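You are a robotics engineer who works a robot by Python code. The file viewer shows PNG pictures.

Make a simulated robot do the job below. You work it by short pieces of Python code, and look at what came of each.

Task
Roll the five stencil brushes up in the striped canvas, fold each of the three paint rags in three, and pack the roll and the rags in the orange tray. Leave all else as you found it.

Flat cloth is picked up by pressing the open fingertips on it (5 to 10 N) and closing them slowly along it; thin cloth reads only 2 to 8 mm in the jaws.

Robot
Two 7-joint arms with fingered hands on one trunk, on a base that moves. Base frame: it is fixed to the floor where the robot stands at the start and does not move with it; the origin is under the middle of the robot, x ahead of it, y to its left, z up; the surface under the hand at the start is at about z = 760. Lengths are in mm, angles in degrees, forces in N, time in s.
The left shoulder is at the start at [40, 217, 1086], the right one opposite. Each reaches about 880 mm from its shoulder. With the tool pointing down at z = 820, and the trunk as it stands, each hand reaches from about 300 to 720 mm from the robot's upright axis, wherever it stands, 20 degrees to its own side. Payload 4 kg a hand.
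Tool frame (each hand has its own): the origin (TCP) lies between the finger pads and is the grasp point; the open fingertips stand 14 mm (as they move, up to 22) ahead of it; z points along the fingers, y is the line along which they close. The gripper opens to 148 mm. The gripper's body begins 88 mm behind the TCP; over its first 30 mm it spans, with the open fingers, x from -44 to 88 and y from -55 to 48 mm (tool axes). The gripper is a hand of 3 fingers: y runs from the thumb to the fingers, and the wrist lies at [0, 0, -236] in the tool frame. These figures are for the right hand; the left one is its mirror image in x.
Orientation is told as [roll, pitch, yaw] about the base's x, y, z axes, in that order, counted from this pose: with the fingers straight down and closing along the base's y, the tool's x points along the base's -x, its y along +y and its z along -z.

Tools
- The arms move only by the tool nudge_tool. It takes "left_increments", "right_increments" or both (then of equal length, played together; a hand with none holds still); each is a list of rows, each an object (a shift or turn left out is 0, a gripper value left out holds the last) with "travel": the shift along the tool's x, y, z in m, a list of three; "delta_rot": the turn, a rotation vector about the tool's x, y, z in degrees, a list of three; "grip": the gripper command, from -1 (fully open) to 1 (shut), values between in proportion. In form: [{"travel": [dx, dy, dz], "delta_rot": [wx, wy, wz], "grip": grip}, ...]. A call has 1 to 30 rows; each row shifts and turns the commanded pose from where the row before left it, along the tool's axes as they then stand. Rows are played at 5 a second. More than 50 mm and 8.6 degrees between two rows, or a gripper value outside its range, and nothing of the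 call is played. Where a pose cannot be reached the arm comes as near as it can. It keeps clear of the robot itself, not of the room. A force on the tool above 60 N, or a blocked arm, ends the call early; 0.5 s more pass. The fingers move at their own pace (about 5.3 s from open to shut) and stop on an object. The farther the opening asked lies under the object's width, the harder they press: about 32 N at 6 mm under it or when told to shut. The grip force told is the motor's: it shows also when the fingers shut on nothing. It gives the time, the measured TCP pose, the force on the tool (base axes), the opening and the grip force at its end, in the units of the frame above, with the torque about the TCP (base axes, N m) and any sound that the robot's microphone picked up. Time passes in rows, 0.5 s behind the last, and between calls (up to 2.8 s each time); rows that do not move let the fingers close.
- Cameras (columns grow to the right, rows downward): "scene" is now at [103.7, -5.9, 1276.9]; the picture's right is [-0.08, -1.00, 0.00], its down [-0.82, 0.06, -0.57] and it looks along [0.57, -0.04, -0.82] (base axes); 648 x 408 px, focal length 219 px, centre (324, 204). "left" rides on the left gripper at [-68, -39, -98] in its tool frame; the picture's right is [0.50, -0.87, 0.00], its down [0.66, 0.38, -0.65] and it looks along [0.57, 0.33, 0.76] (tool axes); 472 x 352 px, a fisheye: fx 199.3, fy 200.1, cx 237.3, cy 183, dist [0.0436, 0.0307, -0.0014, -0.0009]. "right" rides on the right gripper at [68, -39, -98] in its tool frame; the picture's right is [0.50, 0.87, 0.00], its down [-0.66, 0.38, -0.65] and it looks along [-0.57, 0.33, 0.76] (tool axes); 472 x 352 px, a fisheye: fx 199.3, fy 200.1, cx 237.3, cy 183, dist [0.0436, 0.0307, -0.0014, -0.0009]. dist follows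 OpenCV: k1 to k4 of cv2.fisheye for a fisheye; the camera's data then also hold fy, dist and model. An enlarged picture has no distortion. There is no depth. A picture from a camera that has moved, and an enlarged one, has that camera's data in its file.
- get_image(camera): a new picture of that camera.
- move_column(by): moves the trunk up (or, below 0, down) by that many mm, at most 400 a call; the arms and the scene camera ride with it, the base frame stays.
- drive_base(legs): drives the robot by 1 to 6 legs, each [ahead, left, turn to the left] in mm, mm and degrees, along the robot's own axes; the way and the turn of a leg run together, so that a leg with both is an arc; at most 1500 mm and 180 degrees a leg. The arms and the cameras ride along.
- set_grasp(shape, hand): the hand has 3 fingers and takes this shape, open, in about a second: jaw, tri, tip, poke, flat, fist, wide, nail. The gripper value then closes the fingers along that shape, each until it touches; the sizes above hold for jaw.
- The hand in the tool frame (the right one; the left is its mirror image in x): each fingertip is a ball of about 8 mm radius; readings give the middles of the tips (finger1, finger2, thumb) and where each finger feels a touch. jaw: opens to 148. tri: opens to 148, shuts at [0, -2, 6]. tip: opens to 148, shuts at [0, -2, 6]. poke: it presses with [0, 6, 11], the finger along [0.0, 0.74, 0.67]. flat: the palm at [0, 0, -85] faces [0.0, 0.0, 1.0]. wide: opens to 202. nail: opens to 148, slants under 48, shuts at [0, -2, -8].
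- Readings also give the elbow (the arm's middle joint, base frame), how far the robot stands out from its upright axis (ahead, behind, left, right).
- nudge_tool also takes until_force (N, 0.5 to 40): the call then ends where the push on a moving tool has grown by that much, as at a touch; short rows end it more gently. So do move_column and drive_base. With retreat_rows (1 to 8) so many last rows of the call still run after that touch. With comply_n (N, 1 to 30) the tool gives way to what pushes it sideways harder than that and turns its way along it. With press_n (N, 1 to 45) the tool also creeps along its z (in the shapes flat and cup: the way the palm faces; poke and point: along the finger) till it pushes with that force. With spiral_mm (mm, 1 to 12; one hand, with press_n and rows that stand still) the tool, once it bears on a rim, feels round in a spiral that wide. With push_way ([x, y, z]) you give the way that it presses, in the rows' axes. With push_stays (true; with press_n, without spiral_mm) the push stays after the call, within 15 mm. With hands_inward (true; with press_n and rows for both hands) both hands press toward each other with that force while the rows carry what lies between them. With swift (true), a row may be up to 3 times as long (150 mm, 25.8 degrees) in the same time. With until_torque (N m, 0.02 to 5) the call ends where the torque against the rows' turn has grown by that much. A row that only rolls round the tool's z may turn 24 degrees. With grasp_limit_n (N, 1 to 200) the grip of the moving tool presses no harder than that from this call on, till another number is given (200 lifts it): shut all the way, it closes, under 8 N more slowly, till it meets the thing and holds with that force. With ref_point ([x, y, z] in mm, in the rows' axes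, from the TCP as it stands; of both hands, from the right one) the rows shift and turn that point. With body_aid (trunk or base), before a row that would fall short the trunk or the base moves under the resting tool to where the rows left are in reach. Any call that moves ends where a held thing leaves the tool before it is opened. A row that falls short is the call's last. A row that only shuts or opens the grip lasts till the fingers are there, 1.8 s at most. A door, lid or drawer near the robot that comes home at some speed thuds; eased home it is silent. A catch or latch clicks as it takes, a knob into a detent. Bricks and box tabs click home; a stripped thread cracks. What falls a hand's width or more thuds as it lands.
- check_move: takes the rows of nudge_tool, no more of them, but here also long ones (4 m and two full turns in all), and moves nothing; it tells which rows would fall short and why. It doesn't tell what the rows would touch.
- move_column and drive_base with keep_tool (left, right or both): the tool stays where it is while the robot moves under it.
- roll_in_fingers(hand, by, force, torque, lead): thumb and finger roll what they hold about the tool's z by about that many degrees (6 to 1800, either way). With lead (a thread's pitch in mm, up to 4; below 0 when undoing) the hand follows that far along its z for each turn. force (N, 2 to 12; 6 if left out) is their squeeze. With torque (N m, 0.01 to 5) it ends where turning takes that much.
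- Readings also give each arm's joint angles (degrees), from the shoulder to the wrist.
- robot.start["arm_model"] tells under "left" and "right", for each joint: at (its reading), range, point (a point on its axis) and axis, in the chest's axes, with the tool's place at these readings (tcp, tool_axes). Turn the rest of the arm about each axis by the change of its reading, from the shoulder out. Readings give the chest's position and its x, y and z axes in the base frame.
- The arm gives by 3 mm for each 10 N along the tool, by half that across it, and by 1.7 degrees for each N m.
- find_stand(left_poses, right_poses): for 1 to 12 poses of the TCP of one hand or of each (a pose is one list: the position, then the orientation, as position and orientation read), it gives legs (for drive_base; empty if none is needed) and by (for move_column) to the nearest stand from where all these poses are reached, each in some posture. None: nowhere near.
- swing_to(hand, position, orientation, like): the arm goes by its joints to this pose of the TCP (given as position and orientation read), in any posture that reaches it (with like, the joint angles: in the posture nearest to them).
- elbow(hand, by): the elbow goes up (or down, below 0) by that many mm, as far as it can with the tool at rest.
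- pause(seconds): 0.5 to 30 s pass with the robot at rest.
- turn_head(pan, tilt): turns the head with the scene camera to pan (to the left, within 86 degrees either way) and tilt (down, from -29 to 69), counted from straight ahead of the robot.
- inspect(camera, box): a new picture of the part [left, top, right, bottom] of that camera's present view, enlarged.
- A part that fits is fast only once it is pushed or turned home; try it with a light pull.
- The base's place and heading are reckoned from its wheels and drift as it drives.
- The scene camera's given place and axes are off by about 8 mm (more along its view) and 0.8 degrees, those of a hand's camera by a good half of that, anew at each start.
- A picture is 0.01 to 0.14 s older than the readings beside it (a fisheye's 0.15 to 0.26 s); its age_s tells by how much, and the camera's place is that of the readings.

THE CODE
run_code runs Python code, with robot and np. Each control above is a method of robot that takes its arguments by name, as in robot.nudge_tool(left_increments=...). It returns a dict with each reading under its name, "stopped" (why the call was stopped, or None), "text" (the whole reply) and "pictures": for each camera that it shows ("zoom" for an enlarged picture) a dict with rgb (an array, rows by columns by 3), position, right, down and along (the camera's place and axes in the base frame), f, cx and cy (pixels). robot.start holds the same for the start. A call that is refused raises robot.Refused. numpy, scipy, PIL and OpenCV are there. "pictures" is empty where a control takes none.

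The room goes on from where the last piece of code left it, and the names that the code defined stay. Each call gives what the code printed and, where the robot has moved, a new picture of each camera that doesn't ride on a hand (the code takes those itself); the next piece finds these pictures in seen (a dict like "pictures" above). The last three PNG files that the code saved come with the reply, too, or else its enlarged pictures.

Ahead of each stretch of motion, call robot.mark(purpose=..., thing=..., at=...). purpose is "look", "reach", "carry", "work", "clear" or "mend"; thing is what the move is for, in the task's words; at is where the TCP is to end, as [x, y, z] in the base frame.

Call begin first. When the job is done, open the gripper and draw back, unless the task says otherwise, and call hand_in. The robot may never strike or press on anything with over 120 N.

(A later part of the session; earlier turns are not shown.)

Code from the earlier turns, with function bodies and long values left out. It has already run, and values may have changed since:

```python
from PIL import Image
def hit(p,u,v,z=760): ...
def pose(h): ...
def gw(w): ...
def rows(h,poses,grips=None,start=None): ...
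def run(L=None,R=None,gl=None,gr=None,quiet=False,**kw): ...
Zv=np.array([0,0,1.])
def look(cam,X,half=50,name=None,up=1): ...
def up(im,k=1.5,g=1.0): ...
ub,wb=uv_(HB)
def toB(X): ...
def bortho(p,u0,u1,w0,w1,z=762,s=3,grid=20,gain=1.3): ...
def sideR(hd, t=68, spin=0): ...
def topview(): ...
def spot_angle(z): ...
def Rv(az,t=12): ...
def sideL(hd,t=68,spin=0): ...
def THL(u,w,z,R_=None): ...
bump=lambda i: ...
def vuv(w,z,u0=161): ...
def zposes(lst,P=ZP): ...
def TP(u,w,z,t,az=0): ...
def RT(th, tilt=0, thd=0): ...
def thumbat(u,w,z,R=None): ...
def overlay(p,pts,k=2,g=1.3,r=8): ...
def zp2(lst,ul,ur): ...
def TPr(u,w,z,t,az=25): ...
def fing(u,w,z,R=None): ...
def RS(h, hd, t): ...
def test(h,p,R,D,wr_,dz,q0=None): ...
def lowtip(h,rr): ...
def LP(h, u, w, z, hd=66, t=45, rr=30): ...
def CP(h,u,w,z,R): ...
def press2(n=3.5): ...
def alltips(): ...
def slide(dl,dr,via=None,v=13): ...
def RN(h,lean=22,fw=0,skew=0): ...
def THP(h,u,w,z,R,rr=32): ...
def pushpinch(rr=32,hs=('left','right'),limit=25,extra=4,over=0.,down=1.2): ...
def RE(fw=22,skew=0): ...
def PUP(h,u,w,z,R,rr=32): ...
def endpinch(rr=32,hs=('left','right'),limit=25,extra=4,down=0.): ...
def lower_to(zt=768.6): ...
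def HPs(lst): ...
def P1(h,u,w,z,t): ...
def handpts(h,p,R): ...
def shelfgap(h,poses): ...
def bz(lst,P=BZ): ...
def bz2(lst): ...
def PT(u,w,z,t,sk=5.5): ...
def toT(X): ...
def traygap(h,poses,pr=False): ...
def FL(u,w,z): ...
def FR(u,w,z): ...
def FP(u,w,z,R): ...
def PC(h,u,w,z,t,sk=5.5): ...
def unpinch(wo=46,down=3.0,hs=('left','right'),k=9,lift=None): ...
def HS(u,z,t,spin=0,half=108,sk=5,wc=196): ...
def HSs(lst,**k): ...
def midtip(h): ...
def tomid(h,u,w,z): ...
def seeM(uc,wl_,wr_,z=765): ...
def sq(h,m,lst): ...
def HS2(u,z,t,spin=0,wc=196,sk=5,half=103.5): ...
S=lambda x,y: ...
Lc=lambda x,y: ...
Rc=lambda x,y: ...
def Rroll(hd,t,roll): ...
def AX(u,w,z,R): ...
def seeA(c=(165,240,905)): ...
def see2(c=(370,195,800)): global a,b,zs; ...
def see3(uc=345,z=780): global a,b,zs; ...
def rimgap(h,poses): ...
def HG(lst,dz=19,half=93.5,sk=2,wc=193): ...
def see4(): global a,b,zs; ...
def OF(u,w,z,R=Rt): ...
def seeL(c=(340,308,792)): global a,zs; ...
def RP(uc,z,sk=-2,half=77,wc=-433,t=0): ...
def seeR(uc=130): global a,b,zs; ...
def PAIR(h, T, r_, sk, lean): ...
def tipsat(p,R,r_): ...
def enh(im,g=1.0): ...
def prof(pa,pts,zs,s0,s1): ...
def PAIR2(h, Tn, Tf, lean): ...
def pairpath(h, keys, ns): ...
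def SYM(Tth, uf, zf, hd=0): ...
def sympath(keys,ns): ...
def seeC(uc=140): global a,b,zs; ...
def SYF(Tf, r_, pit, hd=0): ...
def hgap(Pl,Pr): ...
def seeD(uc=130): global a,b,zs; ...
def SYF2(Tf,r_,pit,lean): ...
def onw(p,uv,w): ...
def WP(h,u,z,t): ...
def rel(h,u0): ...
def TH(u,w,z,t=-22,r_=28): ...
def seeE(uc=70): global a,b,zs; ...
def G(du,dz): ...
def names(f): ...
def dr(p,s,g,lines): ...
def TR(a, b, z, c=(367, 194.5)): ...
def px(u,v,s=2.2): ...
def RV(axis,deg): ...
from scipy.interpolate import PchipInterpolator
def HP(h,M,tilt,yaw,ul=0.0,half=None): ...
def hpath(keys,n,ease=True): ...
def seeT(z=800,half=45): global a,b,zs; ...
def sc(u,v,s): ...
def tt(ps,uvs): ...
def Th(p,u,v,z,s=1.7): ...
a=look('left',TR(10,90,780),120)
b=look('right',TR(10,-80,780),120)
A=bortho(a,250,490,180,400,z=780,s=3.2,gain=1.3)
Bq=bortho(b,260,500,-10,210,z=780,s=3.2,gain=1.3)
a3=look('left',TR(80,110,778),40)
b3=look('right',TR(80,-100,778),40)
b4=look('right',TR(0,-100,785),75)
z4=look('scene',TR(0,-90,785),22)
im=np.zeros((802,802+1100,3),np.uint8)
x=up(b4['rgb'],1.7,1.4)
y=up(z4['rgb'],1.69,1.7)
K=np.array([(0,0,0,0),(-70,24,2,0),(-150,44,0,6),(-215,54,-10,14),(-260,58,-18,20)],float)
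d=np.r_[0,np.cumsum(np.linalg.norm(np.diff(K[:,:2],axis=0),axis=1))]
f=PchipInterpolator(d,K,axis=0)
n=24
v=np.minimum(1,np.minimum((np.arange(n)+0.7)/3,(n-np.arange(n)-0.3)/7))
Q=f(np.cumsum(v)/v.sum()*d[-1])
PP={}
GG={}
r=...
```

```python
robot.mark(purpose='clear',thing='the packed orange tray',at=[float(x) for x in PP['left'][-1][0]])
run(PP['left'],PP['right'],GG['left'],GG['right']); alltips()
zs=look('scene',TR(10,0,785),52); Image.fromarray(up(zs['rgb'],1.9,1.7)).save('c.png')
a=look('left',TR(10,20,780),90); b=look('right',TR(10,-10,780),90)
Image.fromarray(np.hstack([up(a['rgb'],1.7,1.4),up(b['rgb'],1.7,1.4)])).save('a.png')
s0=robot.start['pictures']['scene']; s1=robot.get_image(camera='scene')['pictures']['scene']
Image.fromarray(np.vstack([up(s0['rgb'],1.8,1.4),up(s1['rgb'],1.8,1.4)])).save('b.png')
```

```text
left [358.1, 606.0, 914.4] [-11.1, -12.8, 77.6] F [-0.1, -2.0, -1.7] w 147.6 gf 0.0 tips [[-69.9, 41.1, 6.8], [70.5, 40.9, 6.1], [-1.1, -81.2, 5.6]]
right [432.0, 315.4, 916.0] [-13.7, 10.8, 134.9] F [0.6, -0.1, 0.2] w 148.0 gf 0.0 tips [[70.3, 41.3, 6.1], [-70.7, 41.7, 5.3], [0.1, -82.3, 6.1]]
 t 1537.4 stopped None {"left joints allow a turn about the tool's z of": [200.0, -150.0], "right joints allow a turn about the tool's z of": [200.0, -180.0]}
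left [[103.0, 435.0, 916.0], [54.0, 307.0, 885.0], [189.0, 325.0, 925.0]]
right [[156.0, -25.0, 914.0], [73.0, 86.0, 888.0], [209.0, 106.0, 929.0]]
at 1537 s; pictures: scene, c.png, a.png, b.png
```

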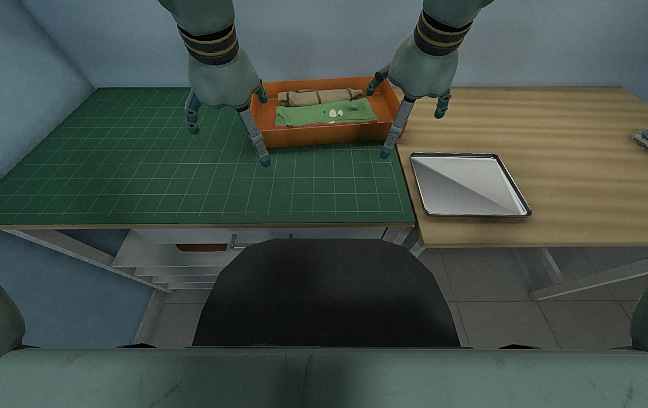

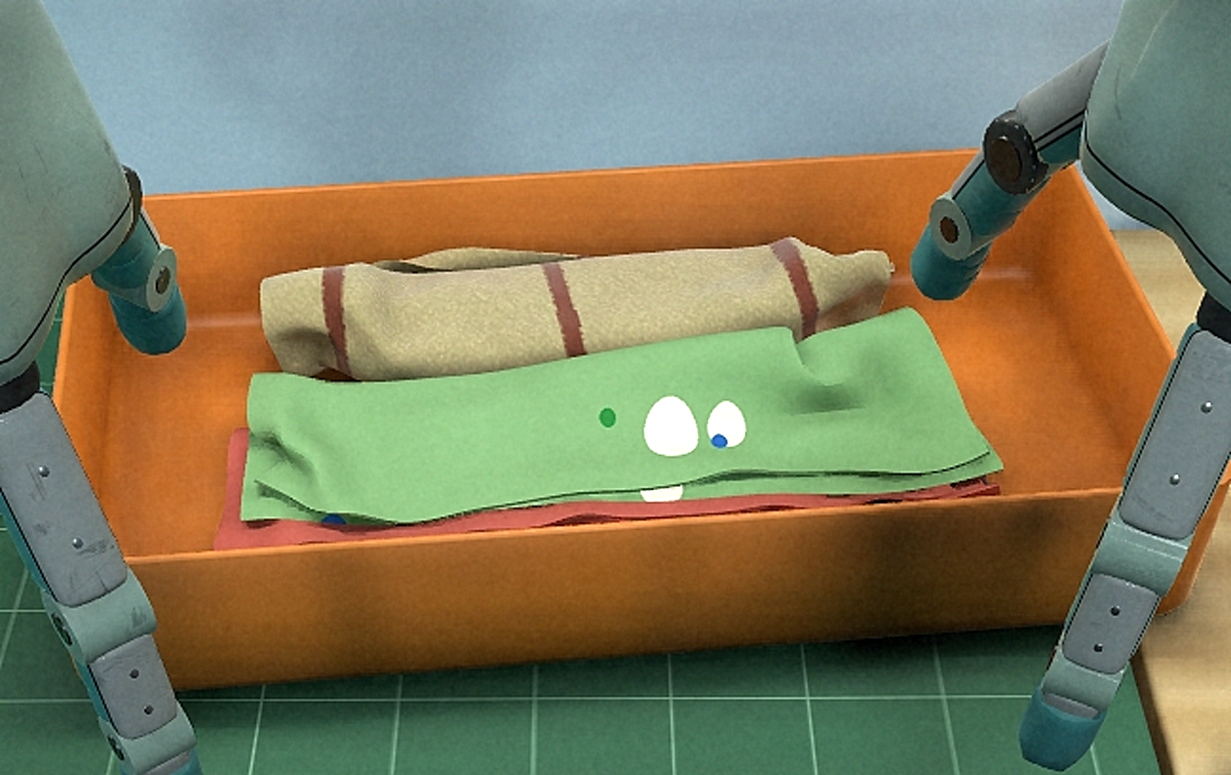

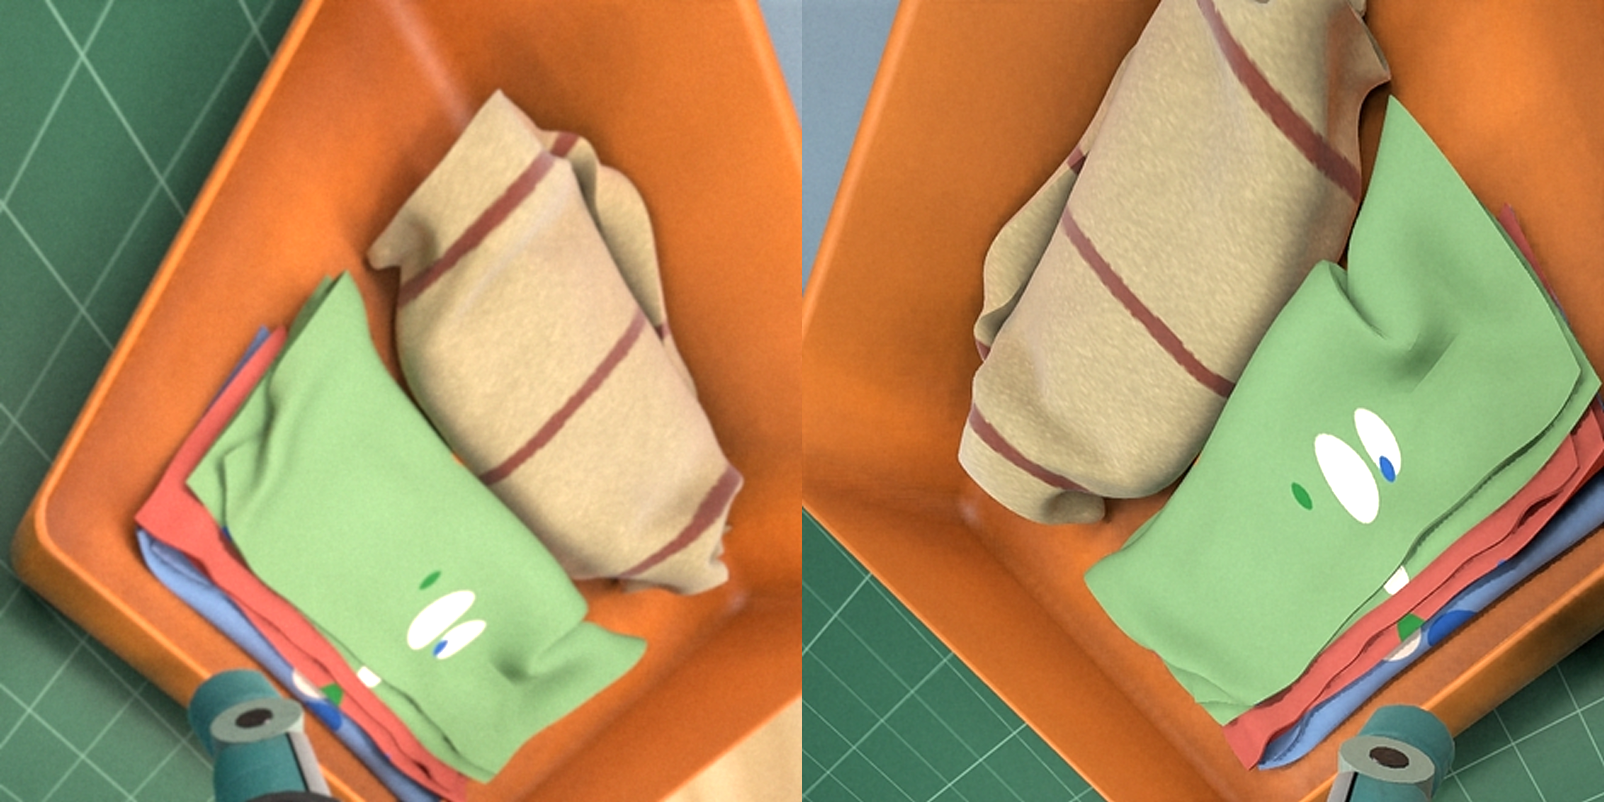

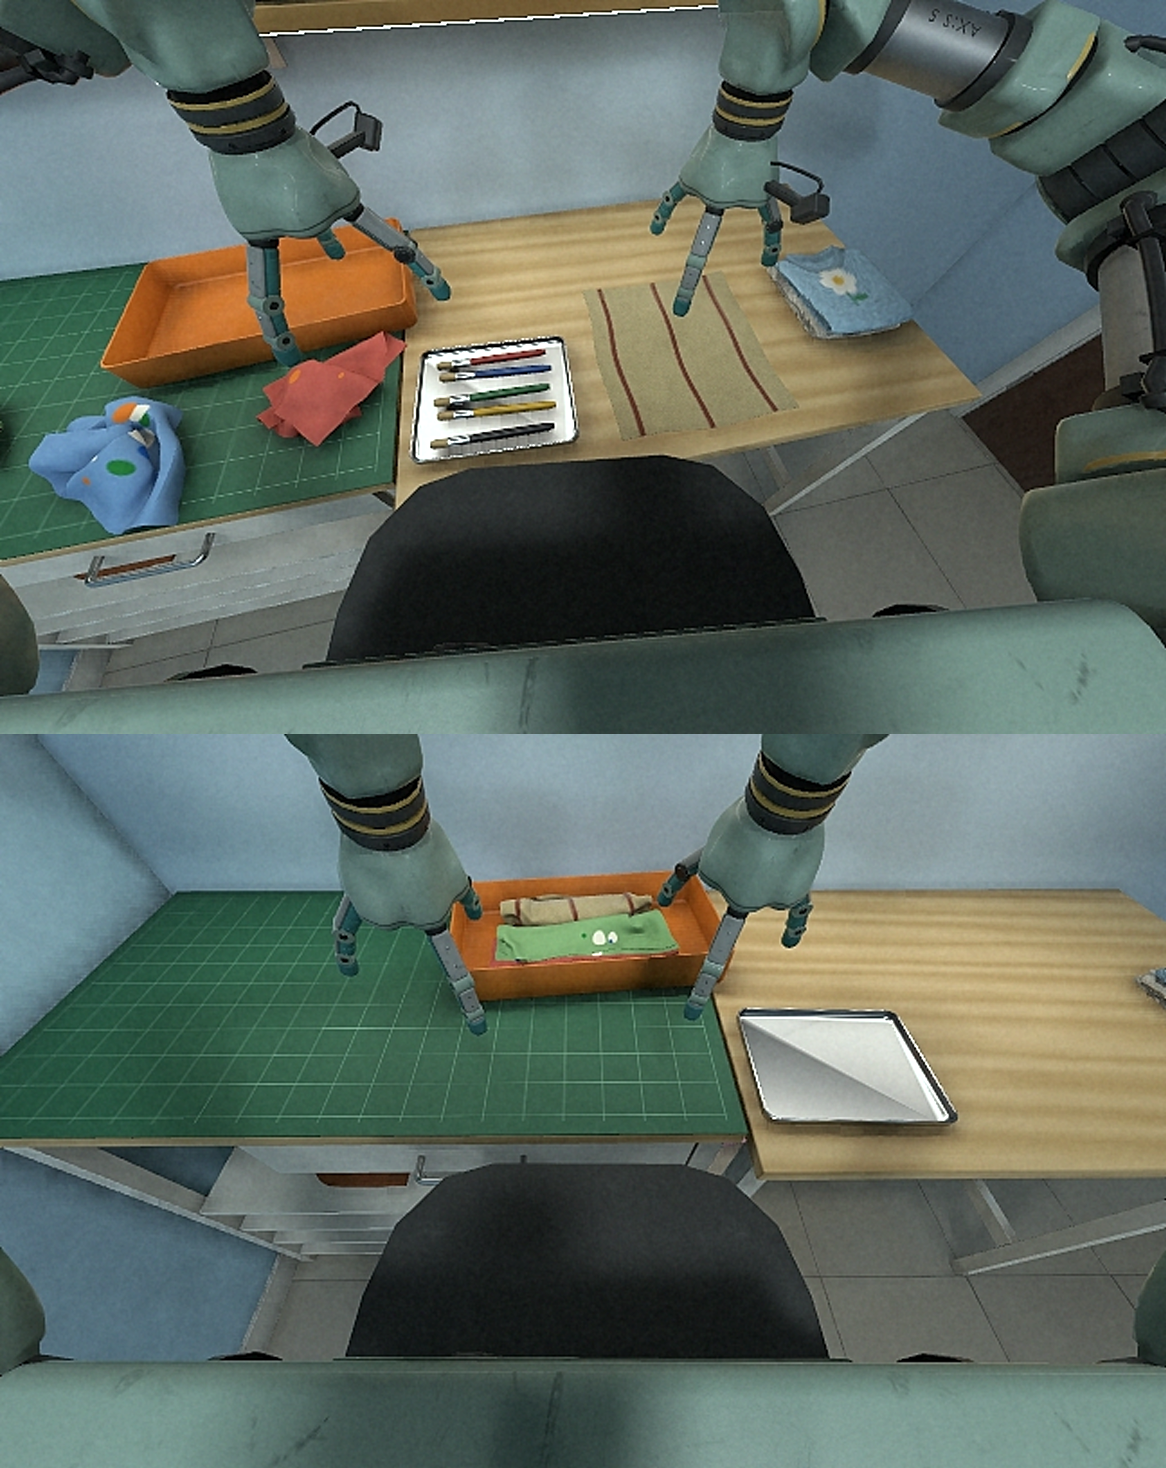

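```python
def hb(p,u,v,z,off=0): return toB(hit(p,*sc(u,v-off,1.8),z))[:2].round(0).tolist()
print('mat corner start/now',hb(s0,395,487,760),hb(s1,743,1133,760,734))
print('tin start',[hb(s0,*q,772) for q in [(421,351),(565,337),(579,440),(412,461)]])
print('tin now  ',[hb(s1,*q,772,734) for q in [(738,1010),(893,1011),(958,1121),(766,1120)]])
print('tray start',[hb(s0,*q,818) for q in [(103,364),(147,261),(399,219)]])
print('tray now  ',[toB(TR(a_,b_,818))[:2].round(0).tolist() for a_,b_ in [(-114,207),(114,207),(114,-205)]])
```

```text
mat corner start/now [-8.0, -9.0] [0.0, 3.0]
tin start [[206.0, -45.0], [183.0, -276.0], [-2.0, -259.0], [18.0, -34.0]]
tin now   [[199.0, -30.0], [197.0, -255.0], [11.0, -252.0], [12.0, -23.0]]
tray start [[243.0, 382.0], [475.0, 408.0], [503.0, -16.0]]
tray now   [[231.0, 388.0], [458.0, 413.0], [503.0, 3.0]]
at 1537 s; pictures: none, as the robot has not moved
```

Request:
hand_in()

```text
Handed in.
```

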